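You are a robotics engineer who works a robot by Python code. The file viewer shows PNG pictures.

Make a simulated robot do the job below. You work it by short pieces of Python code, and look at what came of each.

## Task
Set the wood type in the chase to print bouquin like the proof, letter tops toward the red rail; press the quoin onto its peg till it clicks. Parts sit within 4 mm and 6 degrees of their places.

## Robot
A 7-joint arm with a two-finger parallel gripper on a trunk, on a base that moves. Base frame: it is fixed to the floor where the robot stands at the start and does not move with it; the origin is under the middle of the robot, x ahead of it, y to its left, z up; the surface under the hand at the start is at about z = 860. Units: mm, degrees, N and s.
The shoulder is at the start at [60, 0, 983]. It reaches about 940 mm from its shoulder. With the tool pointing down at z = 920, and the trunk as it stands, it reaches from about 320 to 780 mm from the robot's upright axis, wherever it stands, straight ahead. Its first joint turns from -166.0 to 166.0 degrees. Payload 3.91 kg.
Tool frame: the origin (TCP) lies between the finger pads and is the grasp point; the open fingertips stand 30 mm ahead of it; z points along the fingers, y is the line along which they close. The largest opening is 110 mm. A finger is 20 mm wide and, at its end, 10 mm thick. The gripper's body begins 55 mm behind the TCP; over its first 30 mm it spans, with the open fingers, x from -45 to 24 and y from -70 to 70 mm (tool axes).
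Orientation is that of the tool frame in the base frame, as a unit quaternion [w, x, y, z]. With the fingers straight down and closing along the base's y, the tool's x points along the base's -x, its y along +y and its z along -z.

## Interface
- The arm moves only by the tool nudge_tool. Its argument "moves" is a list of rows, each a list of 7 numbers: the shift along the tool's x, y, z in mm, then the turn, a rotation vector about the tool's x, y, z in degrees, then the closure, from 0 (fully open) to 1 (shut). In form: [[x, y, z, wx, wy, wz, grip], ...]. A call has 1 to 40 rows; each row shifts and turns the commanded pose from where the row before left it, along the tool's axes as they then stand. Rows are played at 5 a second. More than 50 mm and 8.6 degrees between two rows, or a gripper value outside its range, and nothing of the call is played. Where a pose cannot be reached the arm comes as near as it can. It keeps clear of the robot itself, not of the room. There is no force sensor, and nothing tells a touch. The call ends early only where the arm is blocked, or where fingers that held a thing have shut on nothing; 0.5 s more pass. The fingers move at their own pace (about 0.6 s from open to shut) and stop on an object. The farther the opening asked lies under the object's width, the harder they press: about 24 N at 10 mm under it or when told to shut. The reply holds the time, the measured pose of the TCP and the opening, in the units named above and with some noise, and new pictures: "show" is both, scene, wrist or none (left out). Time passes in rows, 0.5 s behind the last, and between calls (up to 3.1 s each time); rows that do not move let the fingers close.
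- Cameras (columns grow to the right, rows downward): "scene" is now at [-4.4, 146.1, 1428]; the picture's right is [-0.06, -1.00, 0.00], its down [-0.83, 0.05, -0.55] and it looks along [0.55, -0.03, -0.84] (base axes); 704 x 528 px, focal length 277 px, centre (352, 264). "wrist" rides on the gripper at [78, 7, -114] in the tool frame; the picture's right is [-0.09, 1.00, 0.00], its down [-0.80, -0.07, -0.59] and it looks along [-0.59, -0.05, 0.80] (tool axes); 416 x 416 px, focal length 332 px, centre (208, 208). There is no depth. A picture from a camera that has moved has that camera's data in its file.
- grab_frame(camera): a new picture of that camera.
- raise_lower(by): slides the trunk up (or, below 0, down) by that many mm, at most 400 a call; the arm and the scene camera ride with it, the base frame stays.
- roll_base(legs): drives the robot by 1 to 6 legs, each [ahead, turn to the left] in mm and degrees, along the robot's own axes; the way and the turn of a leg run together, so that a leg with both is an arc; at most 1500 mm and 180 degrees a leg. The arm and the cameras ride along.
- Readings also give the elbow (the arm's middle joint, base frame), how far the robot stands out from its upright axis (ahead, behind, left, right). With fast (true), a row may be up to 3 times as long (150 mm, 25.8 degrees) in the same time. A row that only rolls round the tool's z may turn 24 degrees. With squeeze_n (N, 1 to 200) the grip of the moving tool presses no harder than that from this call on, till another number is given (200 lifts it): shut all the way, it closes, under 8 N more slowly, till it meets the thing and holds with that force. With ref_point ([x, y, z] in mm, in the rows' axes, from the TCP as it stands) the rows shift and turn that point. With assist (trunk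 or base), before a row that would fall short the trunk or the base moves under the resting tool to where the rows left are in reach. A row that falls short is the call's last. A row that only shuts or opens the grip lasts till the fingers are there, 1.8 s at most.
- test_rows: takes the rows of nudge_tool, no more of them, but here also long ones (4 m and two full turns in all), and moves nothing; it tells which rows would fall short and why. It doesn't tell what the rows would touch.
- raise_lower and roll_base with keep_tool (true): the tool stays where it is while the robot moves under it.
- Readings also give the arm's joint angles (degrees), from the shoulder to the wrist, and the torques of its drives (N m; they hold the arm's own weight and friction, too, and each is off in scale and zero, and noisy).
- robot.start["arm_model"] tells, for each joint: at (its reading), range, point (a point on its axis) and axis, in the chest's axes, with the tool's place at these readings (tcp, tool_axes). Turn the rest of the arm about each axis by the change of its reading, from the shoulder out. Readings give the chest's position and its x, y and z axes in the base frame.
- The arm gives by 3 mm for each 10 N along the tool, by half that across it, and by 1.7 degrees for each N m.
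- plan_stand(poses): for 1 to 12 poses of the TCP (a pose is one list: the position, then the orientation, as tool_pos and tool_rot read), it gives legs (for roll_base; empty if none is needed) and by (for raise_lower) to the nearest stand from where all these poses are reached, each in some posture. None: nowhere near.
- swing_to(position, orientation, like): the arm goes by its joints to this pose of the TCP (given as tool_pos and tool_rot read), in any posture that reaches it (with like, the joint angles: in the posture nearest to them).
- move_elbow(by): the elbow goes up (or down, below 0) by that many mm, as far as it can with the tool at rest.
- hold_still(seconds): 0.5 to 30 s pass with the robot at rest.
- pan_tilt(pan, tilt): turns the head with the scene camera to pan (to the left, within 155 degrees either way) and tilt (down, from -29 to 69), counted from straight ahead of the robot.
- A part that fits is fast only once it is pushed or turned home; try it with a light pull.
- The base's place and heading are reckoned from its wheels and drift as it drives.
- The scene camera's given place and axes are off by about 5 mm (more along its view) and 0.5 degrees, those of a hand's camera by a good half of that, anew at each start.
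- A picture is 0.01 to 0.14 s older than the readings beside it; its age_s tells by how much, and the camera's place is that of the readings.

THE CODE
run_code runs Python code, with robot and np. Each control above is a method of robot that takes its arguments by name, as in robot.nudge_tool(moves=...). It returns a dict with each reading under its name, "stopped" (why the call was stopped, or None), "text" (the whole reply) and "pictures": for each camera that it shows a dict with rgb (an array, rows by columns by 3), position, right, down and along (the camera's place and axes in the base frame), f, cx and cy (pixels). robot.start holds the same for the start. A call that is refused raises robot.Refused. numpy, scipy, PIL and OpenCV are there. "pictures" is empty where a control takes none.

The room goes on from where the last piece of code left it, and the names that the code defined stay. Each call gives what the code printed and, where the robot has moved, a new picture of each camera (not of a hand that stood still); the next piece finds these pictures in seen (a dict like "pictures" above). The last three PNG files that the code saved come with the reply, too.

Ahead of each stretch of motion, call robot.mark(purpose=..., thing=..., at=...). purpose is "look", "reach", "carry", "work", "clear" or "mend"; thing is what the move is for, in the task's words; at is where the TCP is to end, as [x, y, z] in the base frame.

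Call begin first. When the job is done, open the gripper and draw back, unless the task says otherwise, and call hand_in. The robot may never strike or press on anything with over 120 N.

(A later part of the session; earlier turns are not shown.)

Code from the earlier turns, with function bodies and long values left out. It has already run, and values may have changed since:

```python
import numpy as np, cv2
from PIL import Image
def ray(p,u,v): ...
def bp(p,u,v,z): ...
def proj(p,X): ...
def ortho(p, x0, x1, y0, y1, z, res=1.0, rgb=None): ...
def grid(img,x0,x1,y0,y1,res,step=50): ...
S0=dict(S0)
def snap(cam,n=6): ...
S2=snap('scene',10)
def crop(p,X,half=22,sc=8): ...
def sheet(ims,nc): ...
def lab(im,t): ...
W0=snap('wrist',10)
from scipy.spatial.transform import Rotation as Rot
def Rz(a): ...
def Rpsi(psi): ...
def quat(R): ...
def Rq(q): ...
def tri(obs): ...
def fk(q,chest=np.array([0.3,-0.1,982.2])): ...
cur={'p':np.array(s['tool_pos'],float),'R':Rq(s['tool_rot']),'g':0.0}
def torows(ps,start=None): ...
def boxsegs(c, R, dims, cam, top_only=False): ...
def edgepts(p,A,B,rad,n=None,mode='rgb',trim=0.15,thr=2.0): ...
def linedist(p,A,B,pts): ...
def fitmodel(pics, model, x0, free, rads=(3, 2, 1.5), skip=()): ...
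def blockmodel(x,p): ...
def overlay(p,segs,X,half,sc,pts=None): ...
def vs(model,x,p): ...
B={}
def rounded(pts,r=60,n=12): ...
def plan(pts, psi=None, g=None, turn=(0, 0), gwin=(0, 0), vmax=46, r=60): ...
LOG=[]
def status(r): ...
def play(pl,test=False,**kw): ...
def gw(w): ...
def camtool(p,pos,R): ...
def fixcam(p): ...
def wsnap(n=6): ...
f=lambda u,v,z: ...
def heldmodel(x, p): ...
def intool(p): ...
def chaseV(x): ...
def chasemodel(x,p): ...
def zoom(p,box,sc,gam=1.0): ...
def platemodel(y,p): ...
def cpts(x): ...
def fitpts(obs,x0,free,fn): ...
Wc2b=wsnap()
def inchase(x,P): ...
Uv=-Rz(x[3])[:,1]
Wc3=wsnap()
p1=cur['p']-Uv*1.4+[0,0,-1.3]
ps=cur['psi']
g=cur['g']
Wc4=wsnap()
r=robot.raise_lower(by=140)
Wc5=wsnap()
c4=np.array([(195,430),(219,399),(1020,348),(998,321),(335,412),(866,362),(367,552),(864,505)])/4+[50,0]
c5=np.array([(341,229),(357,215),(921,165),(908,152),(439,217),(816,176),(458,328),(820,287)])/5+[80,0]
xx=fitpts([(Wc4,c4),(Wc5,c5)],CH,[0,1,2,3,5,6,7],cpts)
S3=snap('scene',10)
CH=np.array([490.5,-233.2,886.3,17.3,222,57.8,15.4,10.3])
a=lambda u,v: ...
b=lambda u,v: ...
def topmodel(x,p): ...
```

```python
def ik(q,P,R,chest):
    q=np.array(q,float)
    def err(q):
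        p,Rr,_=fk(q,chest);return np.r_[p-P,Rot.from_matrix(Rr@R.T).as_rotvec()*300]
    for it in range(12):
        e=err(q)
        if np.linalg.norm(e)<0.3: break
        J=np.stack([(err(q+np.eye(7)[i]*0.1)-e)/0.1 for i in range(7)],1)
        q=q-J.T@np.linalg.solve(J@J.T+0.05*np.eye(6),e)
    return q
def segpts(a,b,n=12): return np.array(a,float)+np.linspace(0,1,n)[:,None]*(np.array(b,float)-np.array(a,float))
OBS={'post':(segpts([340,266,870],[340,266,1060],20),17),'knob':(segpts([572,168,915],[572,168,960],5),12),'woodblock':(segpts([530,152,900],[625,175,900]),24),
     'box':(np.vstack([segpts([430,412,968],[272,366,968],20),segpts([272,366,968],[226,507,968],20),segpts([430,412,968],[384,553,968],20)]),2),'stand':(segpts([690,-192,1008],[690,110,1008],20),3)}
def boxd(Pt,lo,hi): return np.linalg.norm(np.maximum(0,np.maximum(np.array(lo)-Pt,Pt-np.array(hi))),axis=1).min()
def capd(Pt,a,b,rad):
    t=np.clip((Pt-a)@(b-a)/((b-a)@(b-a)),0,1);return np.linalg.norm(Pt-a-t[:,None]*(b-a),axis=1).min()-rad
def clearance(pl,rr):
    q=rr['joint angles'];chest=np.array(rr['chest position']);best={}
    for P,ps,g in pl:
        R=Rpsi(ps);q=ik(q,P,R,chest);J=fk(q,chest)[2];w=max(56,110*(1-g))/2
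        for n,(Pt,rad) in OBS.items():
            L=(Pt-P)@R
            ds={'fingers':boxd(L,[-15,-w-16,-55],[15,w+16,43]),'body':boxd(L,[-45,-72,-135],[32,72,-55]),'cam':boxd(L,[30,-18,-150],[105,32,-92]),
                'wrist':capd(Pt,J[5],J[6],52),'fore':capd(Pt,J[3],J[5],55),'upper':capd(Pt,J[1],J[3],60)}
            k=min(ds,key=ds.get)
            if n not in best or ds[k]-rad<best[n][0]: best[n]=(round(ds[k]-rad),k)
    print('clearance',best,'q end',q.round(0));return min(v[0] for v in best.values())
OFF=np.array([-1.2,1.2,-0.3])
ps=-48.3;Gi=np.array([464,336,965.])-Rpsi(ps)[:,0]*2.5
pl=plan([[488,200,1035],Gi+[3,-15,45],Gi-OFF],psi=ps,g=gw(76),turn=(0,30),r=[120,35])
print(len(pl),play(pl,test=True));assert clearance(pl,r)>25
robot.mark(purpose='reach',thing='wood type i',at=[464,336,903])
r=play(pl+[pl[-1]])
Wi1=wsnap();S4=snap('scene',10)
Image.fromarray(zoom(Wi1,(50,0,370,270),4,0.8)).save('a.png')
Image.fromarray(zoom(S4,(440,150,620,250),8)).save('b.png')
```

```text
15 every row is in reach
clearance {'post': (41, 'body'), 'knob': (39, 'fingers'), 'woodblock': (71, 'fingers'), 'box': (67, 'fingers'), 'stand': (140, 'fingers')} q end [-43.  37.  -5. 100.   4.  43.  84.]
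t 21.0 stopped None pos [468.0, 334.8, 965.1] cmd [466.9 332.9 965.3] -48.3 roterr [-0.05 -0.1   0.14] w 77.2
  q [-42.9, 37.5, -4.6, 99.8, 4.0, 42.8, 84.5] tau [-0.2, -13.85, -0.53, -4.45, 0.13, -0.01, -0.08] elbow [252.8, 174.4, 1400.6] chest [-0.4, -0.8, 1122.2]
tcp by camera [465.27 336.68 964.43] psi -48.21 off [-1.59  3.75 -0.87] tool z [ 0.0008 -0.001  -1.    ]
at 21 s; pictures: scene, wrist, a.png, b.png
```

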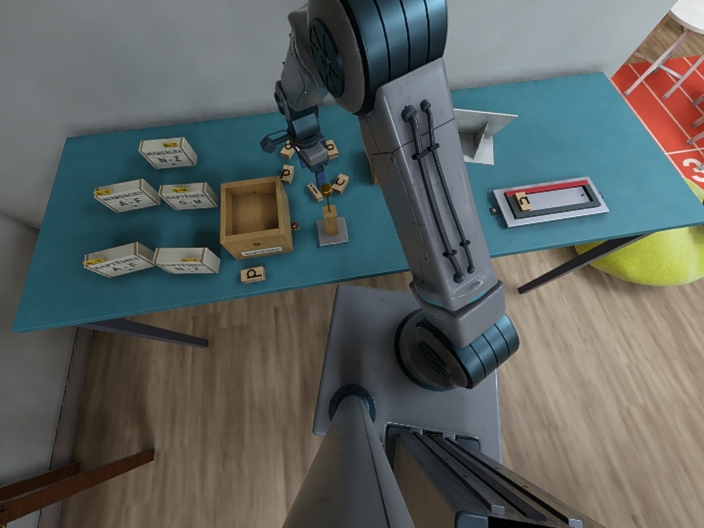

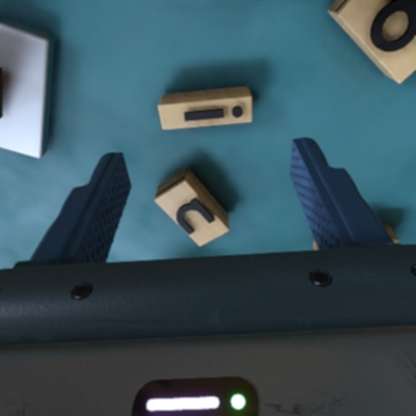

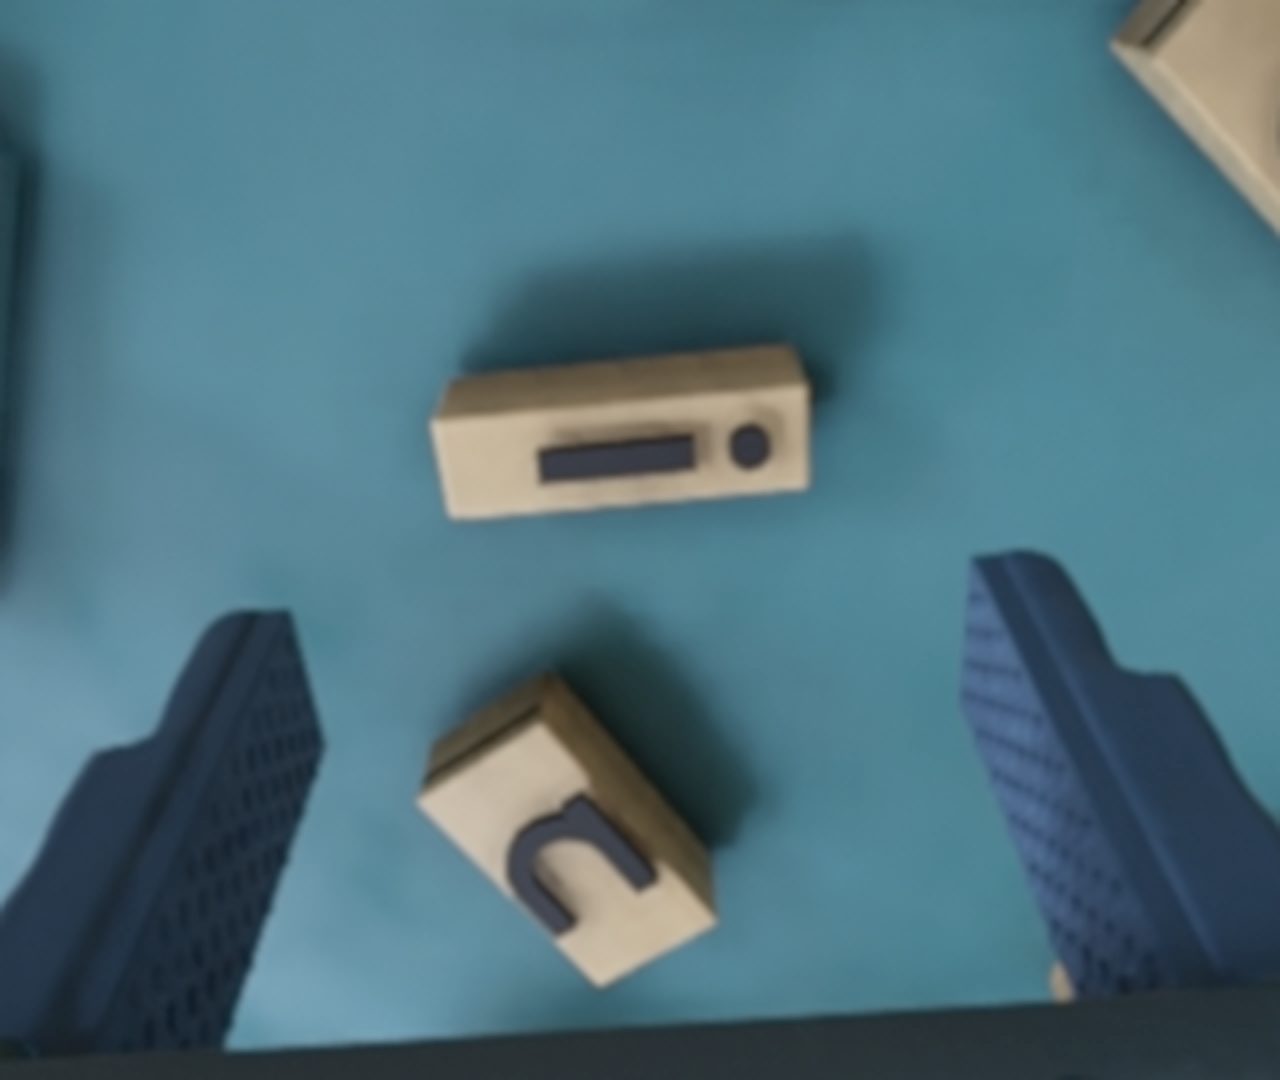

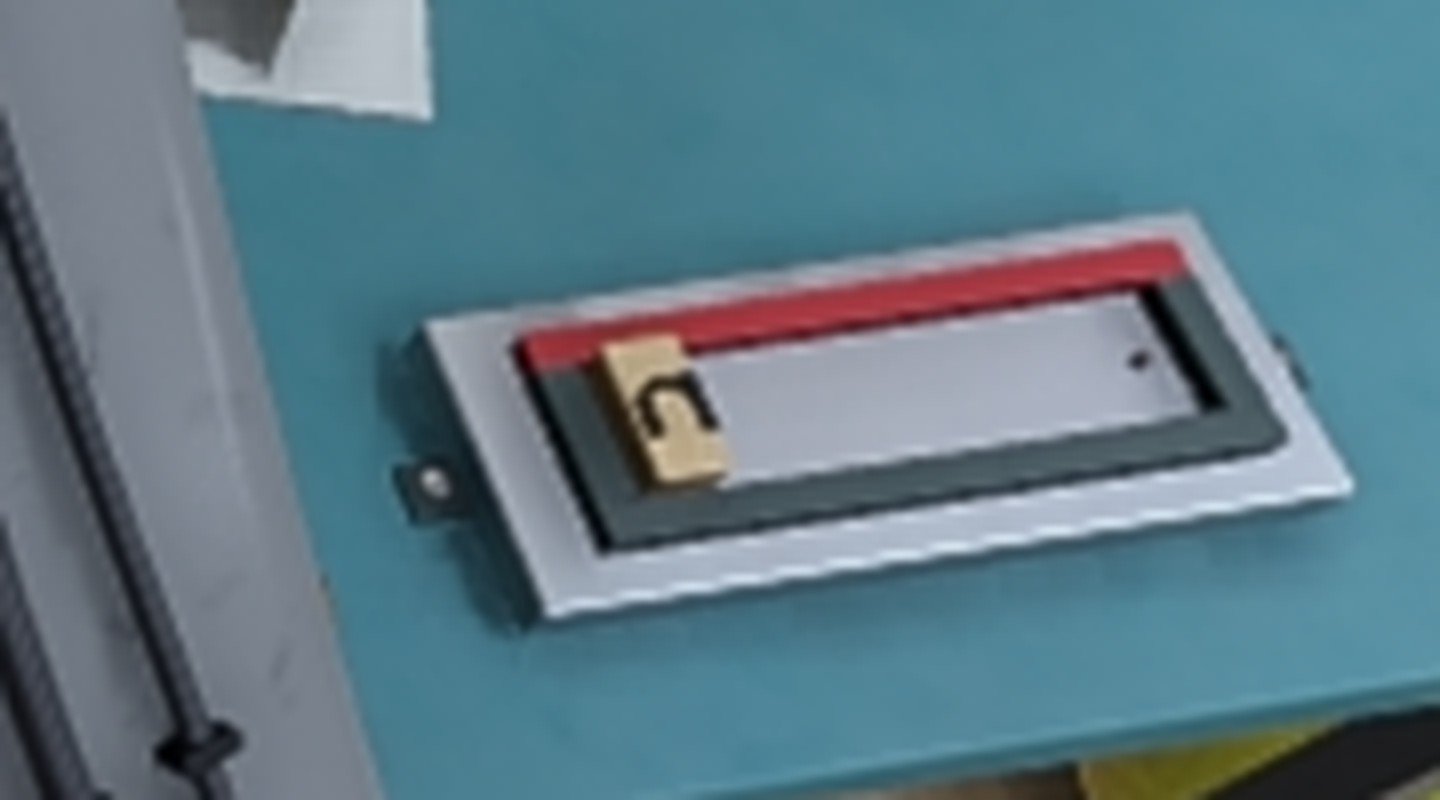

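```python
def blockmodel2(x,p):
    # like blockmodel, but long top edges are used only near their ends (the raised letter hides the middle)
    sg,keys=boxsegs(x[:3],Rz(x[3]),x[4:7],p['position'])
    for k in ('t1','t3'):
        A,Bq=sg[k];sg[k+'a']=(A,A+(Bq-A)*0.27);sg[k+'b']=(A+(Bq-A)*0.73,Bq);keys=[j for j in keys if j!=k]+[k+'a',k+'b']
    return sg,keys
def fitblock(p,corners,head,W=28,z=878,free=(0,1,3,4,5),skip=()):
    c=np.mean([bp(p,u,v,z) for u,v in corners],0)
    x,e,ob=fitmodel([p],blockmodel2,[*c,head,56.2,W,18.5],free,rads=(3,2,1.5,1),skip=skip);print(x.round(2),round(e,2))
    return x,overlay(p,vs(blockmodel2,x,p),x[:3],60,6,np.vstack(list(ob[0].values())))
Z=lambda cs,box=(50,0),sc=4:np.array(cs)/sc+box
xi,im1=fitblock(Wi1,Z([(431,421),(810,385),(809,487),(450,519)]),42,16)
xu,im2=fitblock(Wi1,Z([(416,798),(540,720),(717,920),(601,988)]),-17,28)
Image.fromarray(np.hstack([im1,im2])).save('a.png')
cs=[bp(S4,440+u/8,150+v/8,886.3) for u,v in [(527,333),(1170,236),(1289,438),(612,541),(1160,280),(1225,405)]]
xs=np.array([*((cs[0]+cs[3])/2),17.3]);print([inchase(xs,c).round(1) for c in cs],inchase(xs,bp(S4,440+1135/8,150+362/8,876)))
Image.fromarray(np.hstack([crop(p,[411,-116,872],20,14) for p in (S0,S2,S3)])).save('b.png')
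for p in (S0,S2,S3):
    print(fitmodel([p],blockmodel,[415,-117,871,96,55,22,11],[0,1,3,4,5,6],rads=(2,1.5,1))[0].round(1))
print([bp(W0,u/4,v/4,872).round(1) for u,v in [(3,236),(58,342),(0,353)]],[bp(W0,u/4,v/4,860).round(1) for u,v in [(24,229),(74,327)]])
```

```text
[462.11 338.56 878.    42.23  55.92  16.21  18.5 ] 0.37
[501.58 269.81 878.   -17.92  56.11  29.26  18.5 ] 0.4
[array([ 1.4, 44.1,  0. ]), array([252.5,  47. ,   0. ]), array([252.5, -42.5,   0. ]), array([ -1.4, -44.1,   0. ]), array([239.5,  29. ,  -0. ]), array([236.7, -25.8,   0. ])] [224.8526774   2.3753471 -10.3      ]
[ 415.  -118.8  871.    96.8   55.3   27.5    8.7]
[ 417.7 -119.8  871.    97.4   55.9   28.4    9. ]
[ 414.9 -118.1  871.    97.6   58.4   27.1    5.7]
[array([396.8, -89. , 872. ]), array([422.5, -86.5, 872. ]), array([ 423.8, -102.6,  872. ])] [array([397.7, -90.2, 860. ]), array([422. , -87.8, 860. ])]
at 21 s; pictures: a.png, b.png
```

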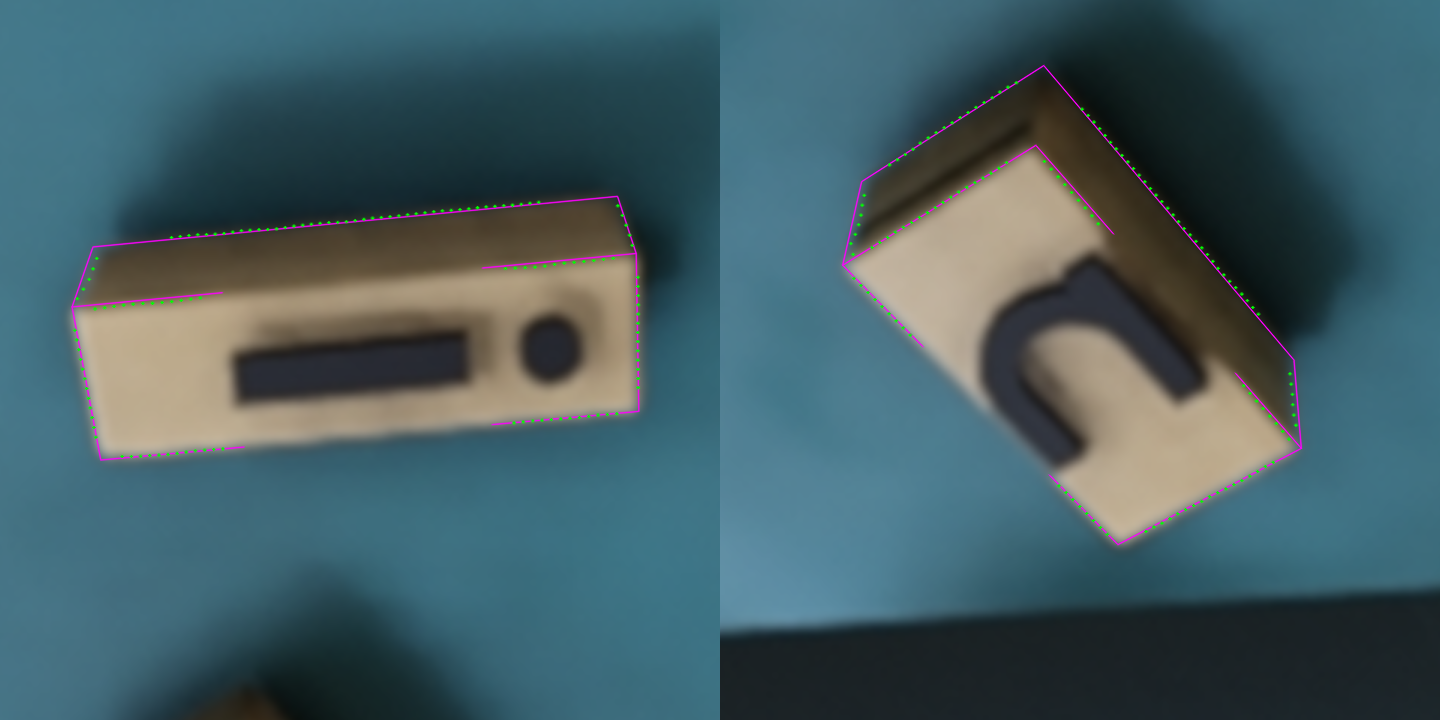

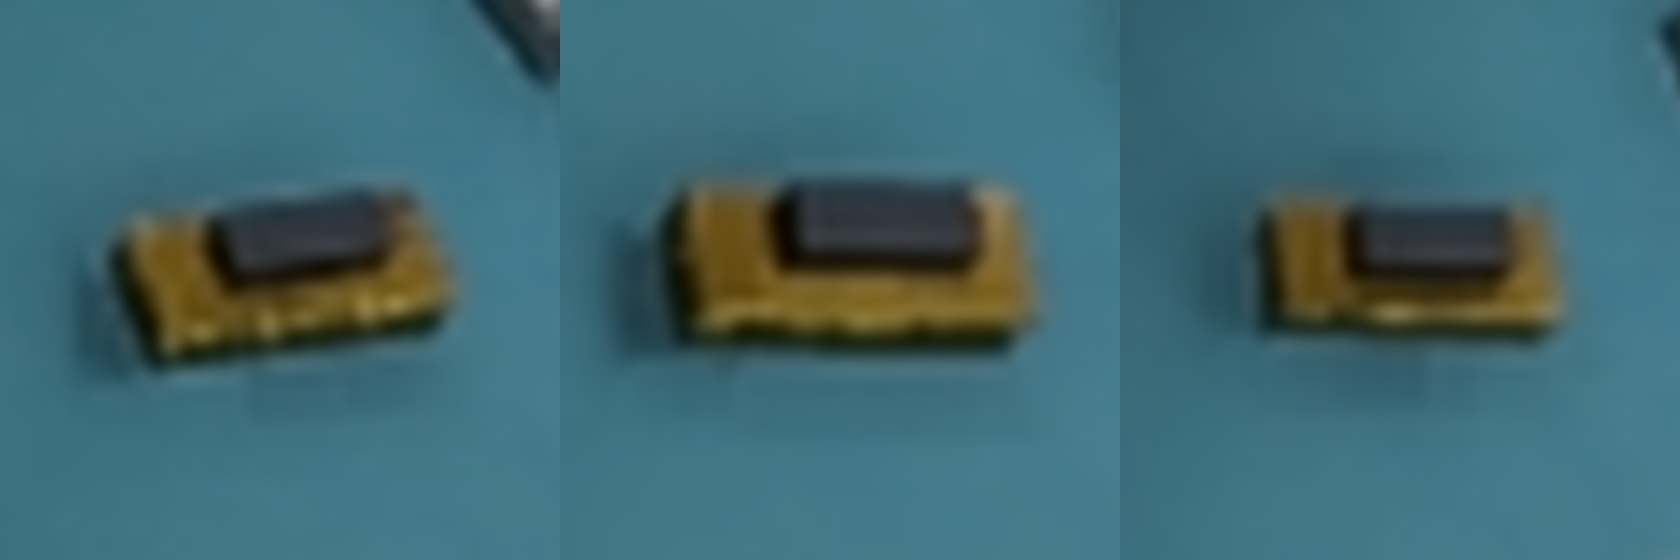

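```python
def grasp(x,p,name,dx=0.0,z=902.6,flip=False):
    ps=x[3]+(90 if flip else -90);ps+=360*round((cur['psi']-ps)/360)
    tg=np.array([x[0],x[1],z])-Rpsi(ps)[:,0]*dx
    G=tg-(p['tcp']-p['cmd'])
    robot.mark(purpose='reach',thing=name,at=[float(v) for v in tg])
    pl=plan([np.r_[G[:2],G[2]+35],G],psi=ps,vmax=28,turn=(0,25),r=15)
    pl+=[pl[-1],(pl[-1][0],pl[-1][1],gw(47))]
    t=play(pl,test=True);print(t);assert t=='every row is in reach'
    assert clearance(pl,LOG[-1])>5
    return play(pl)
def held(p,W,dx=0.0,z=25.0,show=True):
    T=intool(p)
    h,e,ob=fitmodel([T],heldmodel,[dx,0,z,0,55.6,W,18.8,0,0],[0,1,2,3,5],rads=(5,3,2,1.5));print('held',h.round(2),round(e,2))
    if show: Image.fromarray(overlay(T,vs(heldmodel,h,T),h[:3],80,6,np.vstack(list(ob[0].values())))).save('a.png')
    return h
r=grasp(xi,Wi1,'wood type i',dx=1.6,z=902.3)
Wi2=wsnap();hi=held(Wi2,16,1.6)
```

```text
every row is in reach
clearance {'post': (49, 'body'), 'knob': (138, 'body'), 'woodblock': (121, 'body'), 'box': (25, 'cam'), 'stand': (264, 'wrist')} q end [-42.  44.  -4. 100.   5.  36.  84.]
t 22.6 stopped None pos [463.9, 334.6, 903.0] cmd [464.8 333.6 903.2] -47.8 roterr [ 0.1  -0.05  0.23] w 54.7
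  q [-42.5, 43.7, -4.0, 100.8, 4.7, 35.5, 83.5] tau [-0.74, -14.35, -0.76, -3.89, 0.06, 0.1, -0.1] elbow [274.4, 196.8, 1370.7] chest [-0.3, -0.7, 1122.2]
tcp by camera [464.02 336.29 903.14] psi -47.74 off [-0.76  2.66 -0.03] tool z [-0.0016  0.0018 -1.    ]
held [ 2.77  0.17 24.33  0.31 55.6  15.86 18.8   0.    0.  ] 0.51
at 23 s; pictures: scene, wrist, a.png
```

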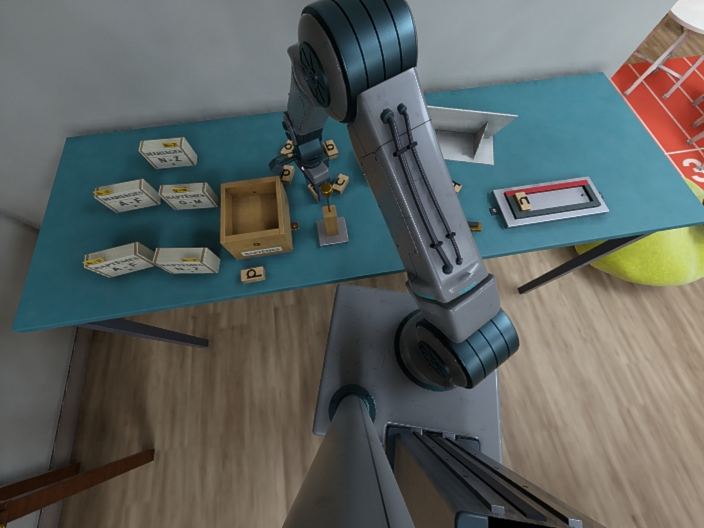

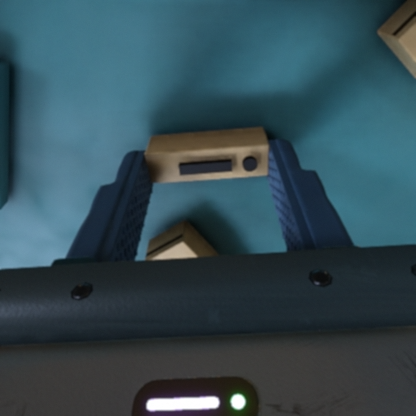

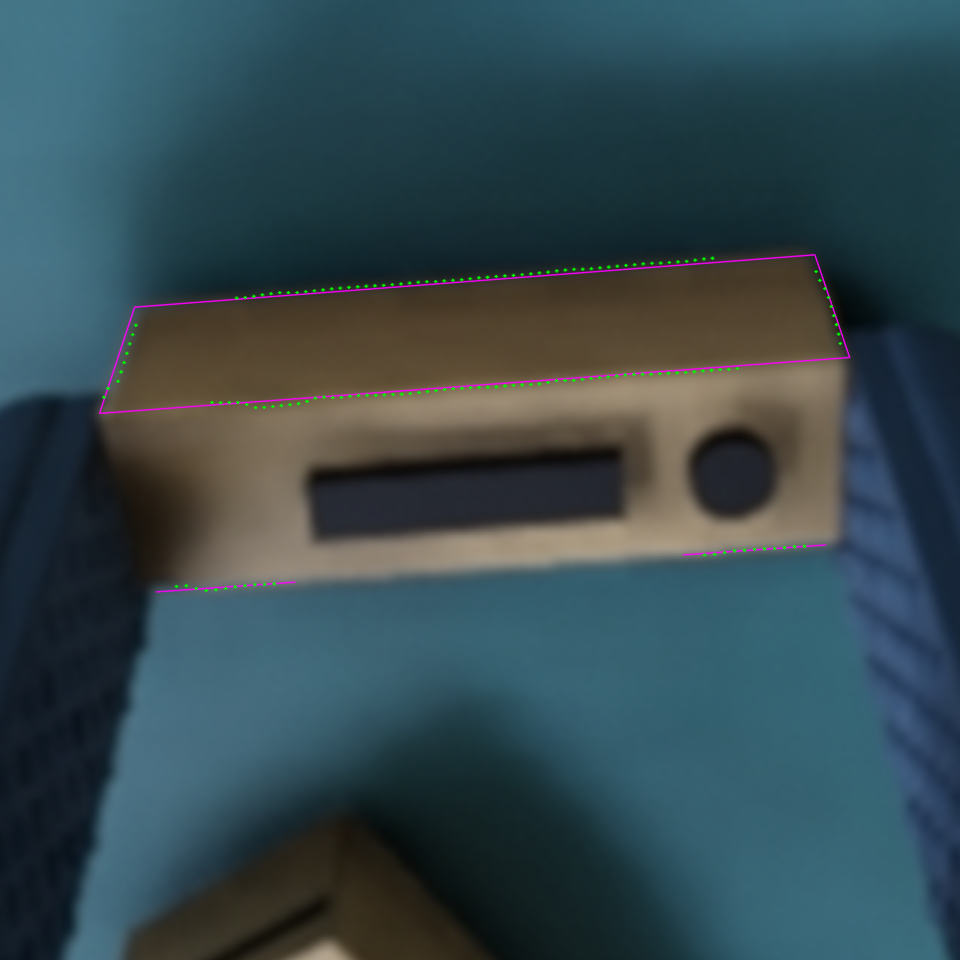

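```python
def held(p,W,dx=0.0,z=25.5,show=True,fitz=True):
    T=intool(p)
    h,e,ob=fitmodel([T],heldmodel,[dx,0,z,0,55.6,W,18.8,0,0],[0,1,3,4,5,6],rads=(4,3,2,1.5));print('held',h.round(2),round(e,2))
    if show: Image.fromarray(overlay(T,vs(heldmodel,h,T),h[:3],80,6,np.vstack(list(ob[0].values())))).save('a.png')
    return h
hi=held(Wi2,16,2.0,25.6,show=False)
def hoverpt(u,h,flip=False,clear=4.0,lead=5.0):
    P=chaseV(CH)(u+lead+(-h[0] if flip else h[0]),0);P[2]=CH[2]+clear+h[2]+18.6;return P
PSA=CH[3]-90-0.2
OFFC=np.array([-1.2,1.0,-0.5])
tg=hoverpt(30.2+8,hi)-OFFC
robot.mark(purpose='carry',thing='wood type i',at=[float(v) for v in chaseV(CH)(39,0,-33)])
p0=cur['p']
pl=plan([p0+[3,-3,95],[490,200,1040],[500,-120,1020],tg+[0,0,45],tg],psi=PSA,turn=(60,50),r=[50,70,80,28])
print(len(pl),play(pl,test=True));assert clearance(pl,r)>20
r=play(pl+[pl[-1]])
Wi3=wsnap()
Image.fromarray(zoom(Wi3,(50,0,370,270),4,0.7)).save('a.png')
```

```text
held [ 1.96  0.29 25.6   0.21 55.48 15.84 20.03  0.    0.  ] 0.23
18 every row is in reach
clearance {'post': (42, 'body'), 'knob': (42, 'fingers'), 'woodblock': (69, 'fingers'), 'box': (49, 'cam'), 'stand': (114, 'body')} q end [ 20.  41. -16. 101.  16.  40.  28.]
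t 26.7 stopped None pos [505.3, -275.8, 934.4] cmd [ 505.1 -277.3  935. ] -72.9 roterr [-0.07 -0.09  0.15] w 55.0
  q [20.1, 41.4, -16.0, 100.8, 16.5, 40.0, 27.8] tau [-1.02, -13.66, -2.53, -3.88, 0.01, 0.03, -0.02] elbow [318.8, -105.0, 1382.7] chest [-0.4, -0.9, 1122.2]
tcp by camera [ 504.33 -275.51  935.22] psi -72.77 off [-0.8   1.81  0.22] tool z [ 0.0017 -0.0021 -1.    ]
at 27 s; pictures: scene, wrist, a.png
```

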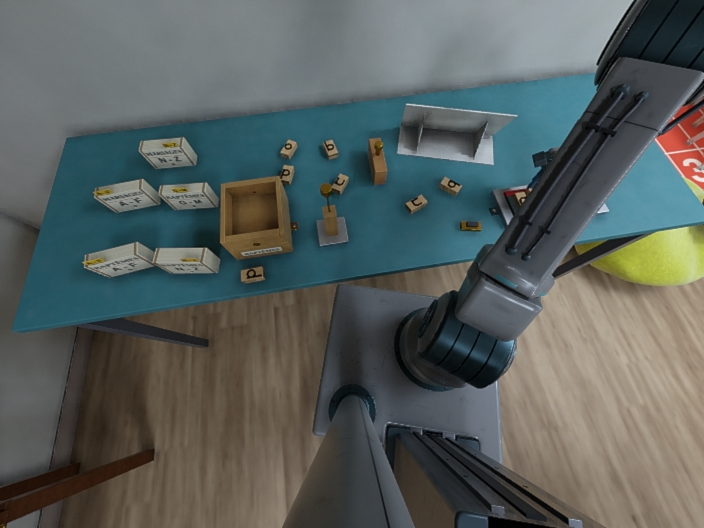

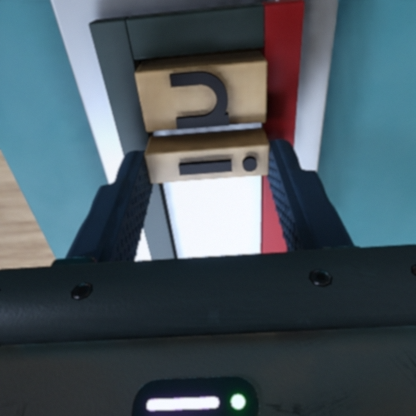

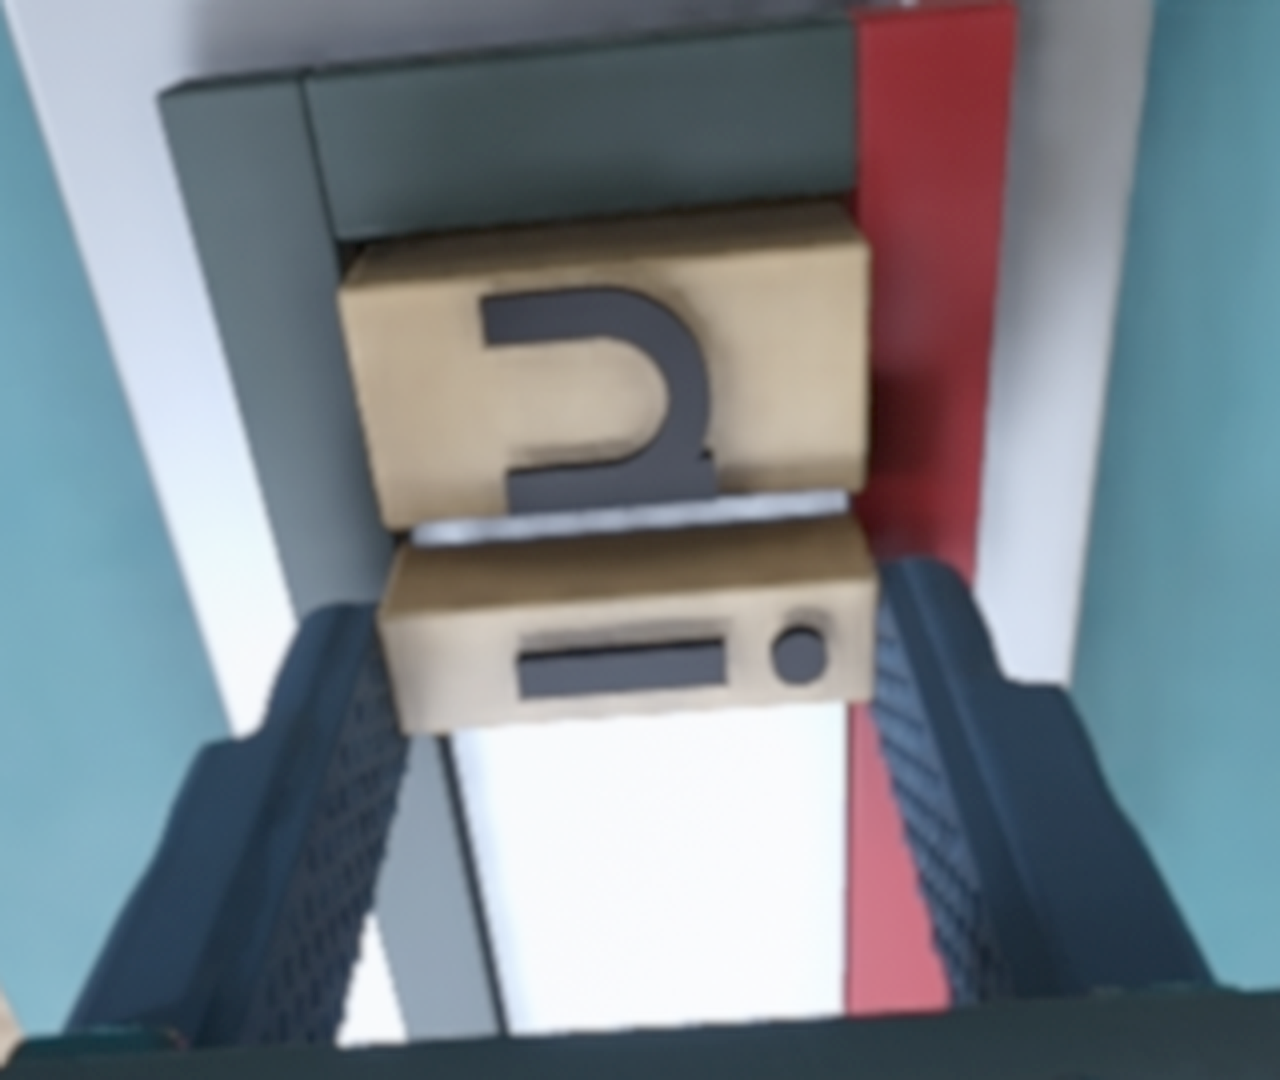

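```python
def urange(p,x,t,d,v0,v1,lo=-14,hi=232):
    us=np.arange(lo,hi,1.0);uv=proj(p,np.array([chaseV(x)(u,t,d) for u in us]));m=(uv[:,1]>v0)&(uv[:,1]<v1)
    if m.sum()<6: return None
    a,b=us[m].min(),us[m].max();e=(b-a)*0.15/0.7
    return (a-e,b+e)
def railfit(p,x0=None,vtop=135,vlow=(208,246)):
    x0=CH.copy() if x0 is None else x0.copy();D,w,h=x0[5:8];ce=[]
    for k,t,d,v in [('ot',D/2+w,0,(4,vtop)),('ob',-D/2-w,0,(4,vtop)),('fb',-D/2,h,vlow),('ft',D/2,h,vlow)]:
        rg=urange(p,x0,t,d,*v,hi=232 if k[0]=='o' else 215)
        if rg: ce.append((k,*rg))
    p['ce']=ce
    def m(y,p):
        x=x0.copy();x[:3]+=Rz(x0[3])[:,0]*y[0]+[0,0,y[2]];x[3]+=y[1];x[5]+=y[3];x[6]-=y[3]/2;m.x=x;return chasemodel(x,p)
    y,e,ob=fitmodel([p],m,[0,0,0,0],[0,1,2,3] if len(ce)==4 else [0,1,2],rads=(6,3,2,1.5));m(y,p)
    print('rails dt,dhead,dz,dD',y.round(2),round(e,2));p['railobs']=np.vstack(list(ob[0].values()))
    return m.x
def cross_edge(p,x,u0,d,spans=((-26,-15),(15,26)),rads=(5,3,2)):
    def m(y,p):
        V=chaseV(x);k=np.radians(y[1]);sg={str(i):(V(y[0]+k*a,a,d),V(y[0]+k*b,b,d)) for i,(a,b) in enumerate(spans)};return sg,list(sg)
    y,e,ob=fitmodel([p],m,[u0,0],[0,1],rads=rads);p['railobs']=np.vstack([p['railobs']]+list(ob[0].values()));return y.round(2)
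def relpose(p,x,h,flip=False):
    bc=p['tcp']+p['R']@np.array([h[0],h[1],h[2]+18.6]);ut=inchase(x,bc)
    ye=(p['psi']-h[3]+90-x[3]+90)%180-90
    print('block bottom centre (u,t,dz)',ut.round(2),'left face',round(ut[0]-h[5]/2,2),'yaw err',round(ye,2));return ut,ye
def showobs(p,fn='b.png'):
    im=zoom(p,(50,0,370,270),4,0.7)
    for q in p['railobs']: cv2.circle(im,tuple(np.round((q-[50,0])*4).astype(int)),1,(0,255,0),-1)
    Image.fromarray(im).save(fn)
for p in (Wc2b,Wc3,Wc4): 
    x=railfit(p);relpose(p,x,[0.45,0.07,22,-0.42,55.6,27.35])
x=railfit(Wi3);hi=held(Wi3,16,2.0,25.6,show=False);ut,ye=relpose(Wi3,x,hi)
print('outer left',cross_edge(Wi3,x,-15.4,0,spans=((-40,-30),(-26,26),(30,42))),'inner left',cross_edge(Wi3,x,0,0),'n front',cross_edge(Wi3,x,2.8,-8.2),'n rear',cross_edge(Wi3,x,30.2,-8.2))
showobs(Wi3)
```

```text
rails dt,dhead,dz,dD [ 0.02 -0.02  0.71  0.51] 0.07
block bottom centre (u,t,dz) [14.62  0.71  4.13] left face 0.94 yaw err 0.72
rails dt,dhead,dz,dD [-0.09 -0.    0.24  0.55] 0.07
block bottom centre (u,t,dz) [17.11  0.05 -8.42] left face 3.44 yaw err 0.0
rails dt,dhead,dz,dD [-0.1  -0.08  0.37  0.31] 0.1
block bottom centre (u,t,dz) [15.19  0.68 -8.67] left face 1.52 yaw err 0.14
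rails dt,dhead,dz,dD [0.57 0.   1.94 0.49] 0.09
held [ 2.   -0.07 25.6   0.03 56.5  15.49 19.15  0.    0.  ] 0.13
block bottom centre (u,t,dz) [42.62  0.03  2.78] left face 34.88 yaw err -0.1
outer left [-16.06  -0.11] inner left [-0.92 -0.19] n front [2.7  0.31] n rear [32.25  0.26]
at 27 s; pictures: b.png
```

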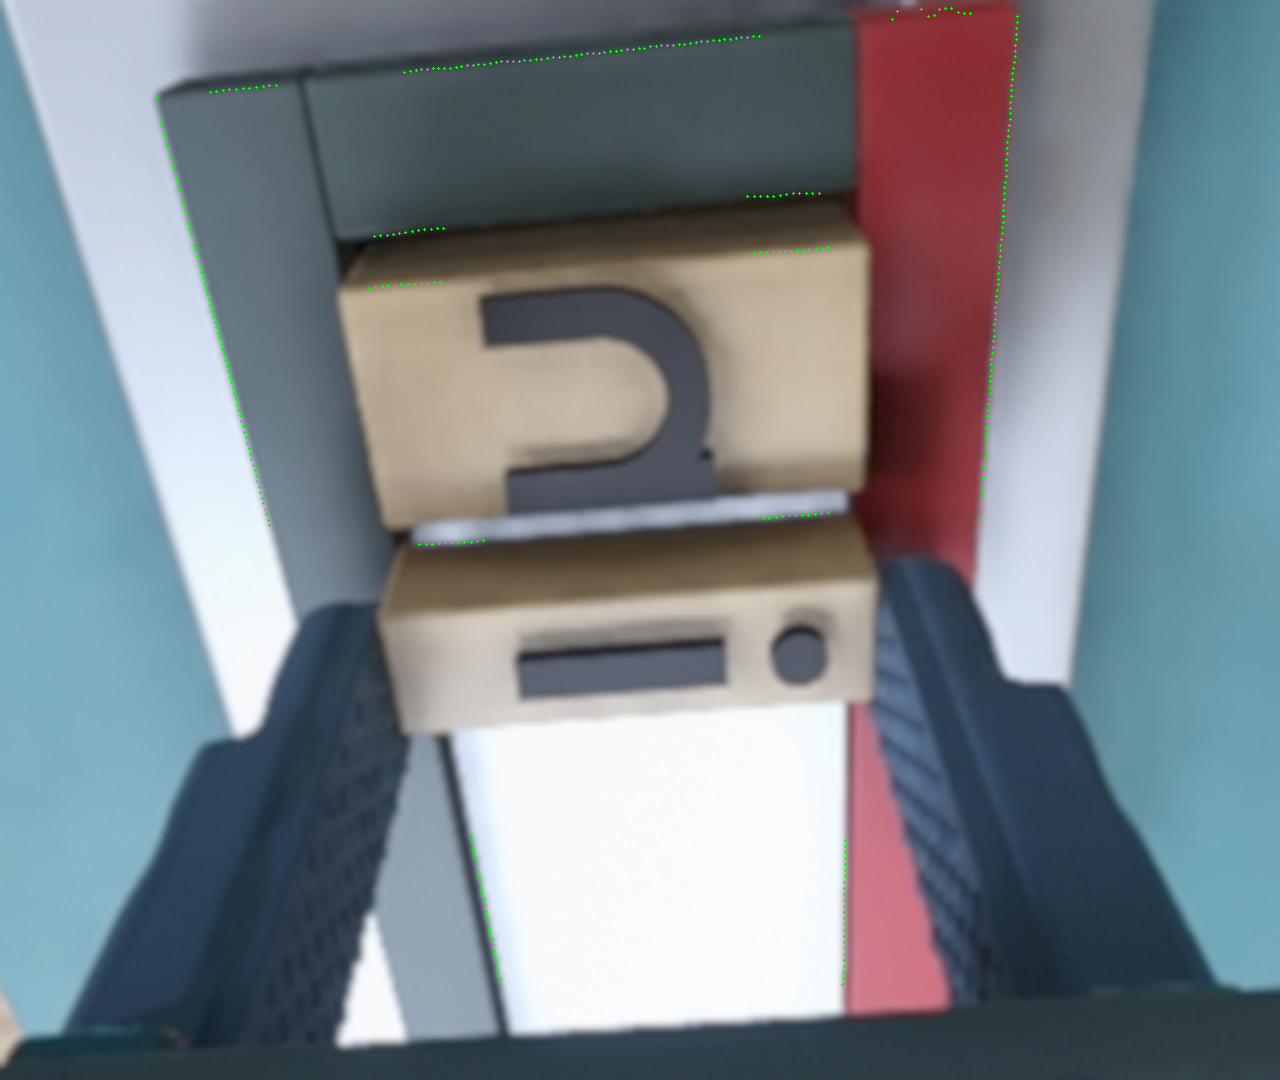

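```python
def lower_in(x,ut,ye,du,down):
    Tv=Rz(x[3])[:,0];Uv=-Rz(x[3])[:,1];assert abs(ut[1])<3 and abs(du)<10 and abs(ye)<2
    p1=cur['p']-Tv*ut[1];ps=cur['psi']-ye;g=cur['g'];dn=np.array([0,0,-1.])
    pl=[(p1+dn*down*0.45+Uv*du*0.15,ps,g),(p1+dn*(down-2)+Uv*du*0.55,ps,g),(p1+dn*(down-1)+Uv*du*0.92,ps,g),(p1+dn*down+Uv*du,ps,g)]
    if abs(ut[1])>0.5: pl=[(p1+dn*0.8,ps,g),(p1+dn*2.5,ps,g)]+pl
    else: pl=[(p1+dn*2,ps,g)]+pl
    return play(pl)
r=lower_in(x,ut,ye,-7.0,13.3)
Wi4=wsnap();x=railfit(Wi4);ut,ye=relpose(Wi4,x,hi)
print('inner left',cross_edge(Wi4,x,-0.5,0),'n front',cross_edge(Wi4,x,1.5,-8.2),'tips over rail',(Wi4['tcp'][2]-x[2]-31.94).round(2))
showobs(Wi4)
```

```text
t 28.0 stopped None pos [503.5, -269.5, 921.3] cmd [ 503.  -270.6  921.7] -72.8 roterr [-0.07 -0.09  0.05] w 55.0
  q [19.8, 42.1, -15.5, 102.1, 17.0, 38.0, 27.8] tau [-0.72, -14.18, -1.81, -3.98, 0.1, 0.03, -0.07] elbow [321.8, -106.5, 1379.4] chest [-0.2, -1.1, 1122.2]
tcp by camera [ 503.03 -268.79  922.02] psi -72.74 off [0.01 1.86 0.32] tool z [ 0.0004 -0.0011 -1.    ]
rails dt,dhead,dz,dD [1.27 0.01 0.74 0.39] 0.1
block bottom centre (u,t,dz) [35.76  0.04 -9.22] left face 28.01 yaw err -0.07
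inner left [-0.39 -0.35] n front [0.14 0.11] tips over rail 3.05
at 28 s; pictures: scene, wrist, b.png
```

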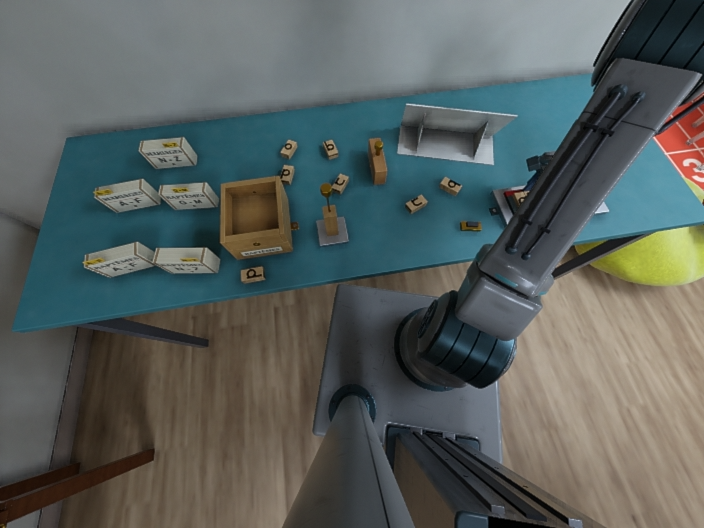

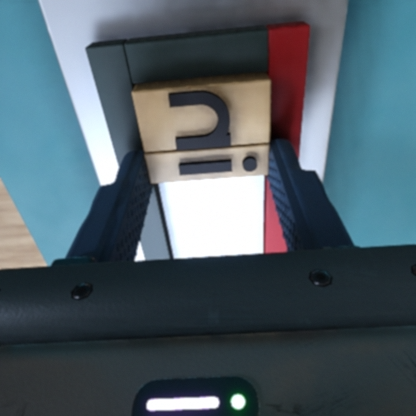

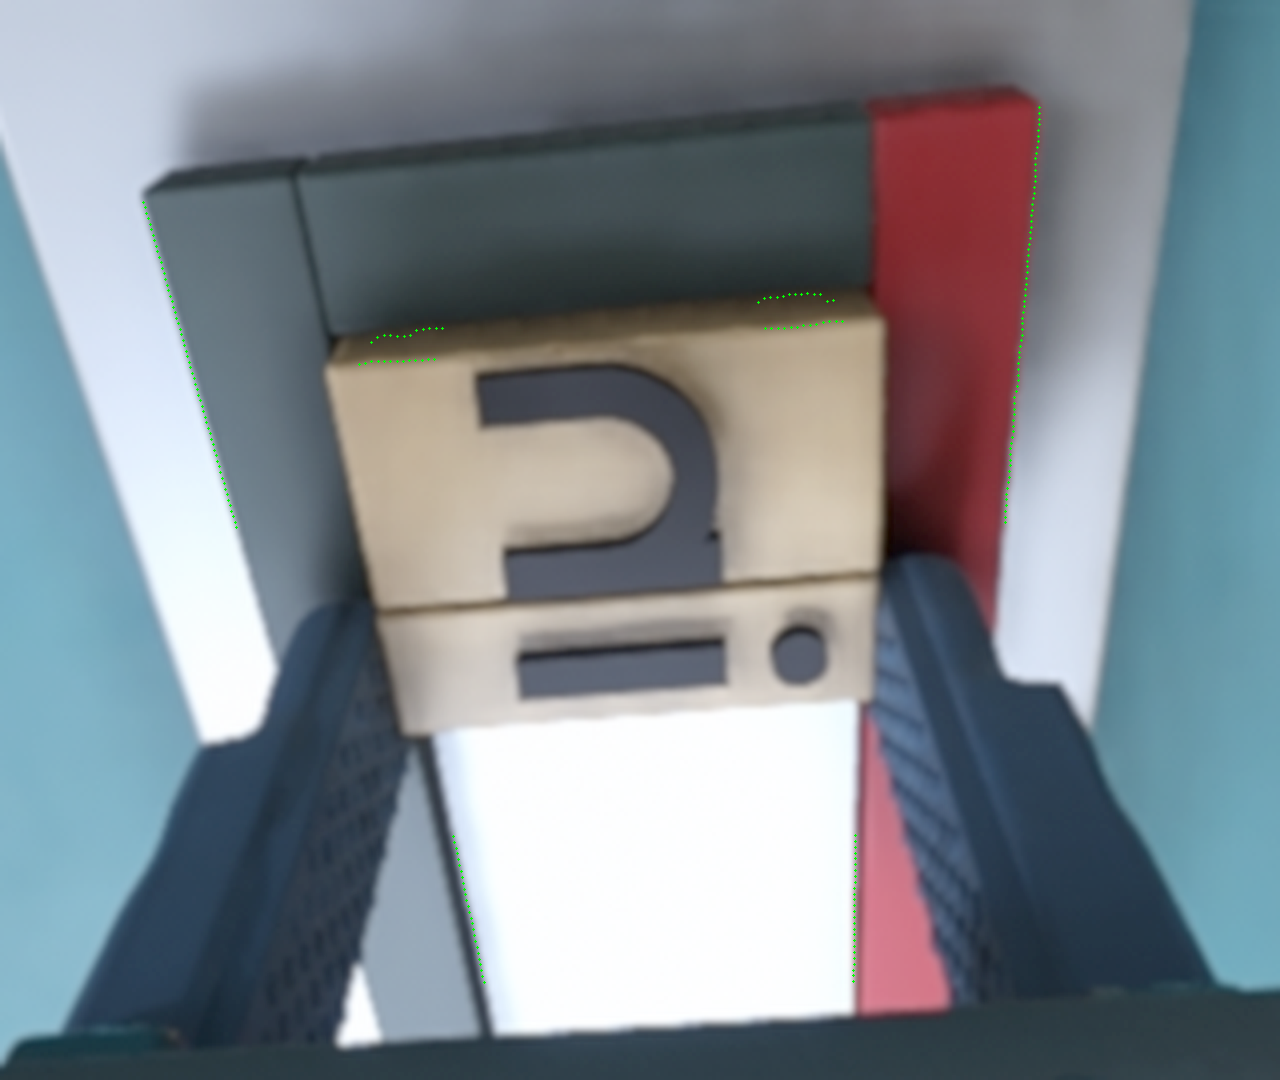

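```python
def release_and_go(name,nxt,way,G,ps,rads,turn=(30,25),w=76,zg=903):
    p0=cur['p'].copy();a=cur['psi']
    keep=dict(cur);cur['g']=gw(68)
    pl=plan([p0+[0,0,way[0]]]+list(way[1:])+[np.array(G,float)-OFF],psi=ps,g=gw(w),turn=turn,gwin=(40,40),r=rads)
    cur.update(keep)
    t=play(pl,test=True);print(len(pl),t);assert t=='every row is in reach';assert clearance(pl,LOG[-1])>20
    robot.mark(purpose='clear',thing=name,at=[float(v) for v in p0])
    rr=play([(p0,a,gw(68))]);assert rr['width']>62
    pr=wsnap()
    robot.mark(purpose='reach',thing=nxt,at=[float(G[0]),float(G[1]),float(zg)])
    return play(pl+[pl[-1]]),pr
OFF=np.array([-1.0,2.3,-0.3])
G=np.array([461,41.7,962])
r,Wi5=release_and_go('wood type i','wood type u',[70,G+[8,-45,28]],G,-140,[45,45])
Wu1=wsnap()
Image.fromarray(zoom(Wi5,(50,0,370,270),3,0.7)).save('a.png')
def autofit(p,c,head,W=28,z=878):
    x,e,ob=fitmodel([p],blockmodel2,[*c[:2],z,head,56.2,W,18.8],(0,1,3),rads=(7,5,3))
    x,e,ob=fitmodel([p],blockmodel2,x,(0,1,3,4,5,6),rads=(3,2,1.5,1));print(x.round(2),round(e,2))
    Image.fromarray(overlay(p,vs(blockmodel2,x,p),x[:3],65,6,np.vstack(list(ob[0].values())))).save('b.png');return x
xb=autofit(Wu1,G,-50)
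```

```text
11 every row is in reach
clearance {'post': (164, 'body'), 'knob': (101, 'cam'), 'woodblock': (87, 'fingers'), 'box': (290, 'body'), 'stand': (125, 'body')} q end [-33.  29. -32. 125.  27.  34. 121.]
t 28.6 stopped None pos [503.5, -269.4, 921.4] cmd [ 503.  -270.6  921.7] -72.8 roterr [-0.07 -0.09  0.05] w 68.0
  q [19.8, 42.1, -15.5, 102.1, 17.0, 38.0, 27.8] tau [-0.65, -13.66, -2.18, -4.28, 0.05, 0.16, -0.07] elbow [321.8, -106.5, 1379.4] chest [-0.3, -1.0, 1122.2]
tcp by camera [ 503.01 -268.72  922.15] psi -72.73 off [-0.01  1.93  0.45] tool z [ 0.001  -0.0014 -1.    ]
t 31.4 stopped None pos [460.0, 40.1, 962.9] cmd [462.   39.4 962.3] -140.0 roterr [-0.22 -0.08 -0.38] w 74.4
  q [-33.1, 28.5, -32.4, 125.0, 27.5, 33.3, 120.7] tau [0.07, -10.27, -2.59, -3.67, 0.1, 0.12, -0.16] elbow [246.6, 97.3, 1444.4] chest [-0.4, -0.9, 1122.2]
tcp by camera [459.8   40.61 960.87] psi -140.2 off [-2.2   1.21 -1.43] tool z [ 0.0018 -0.0011 -1.    ]
[461.62  41.77 878.   -49.77  55.74  28.71  20.35] 0.2
at 31 s; pictures: scene, wrist, a.png, b.png
```

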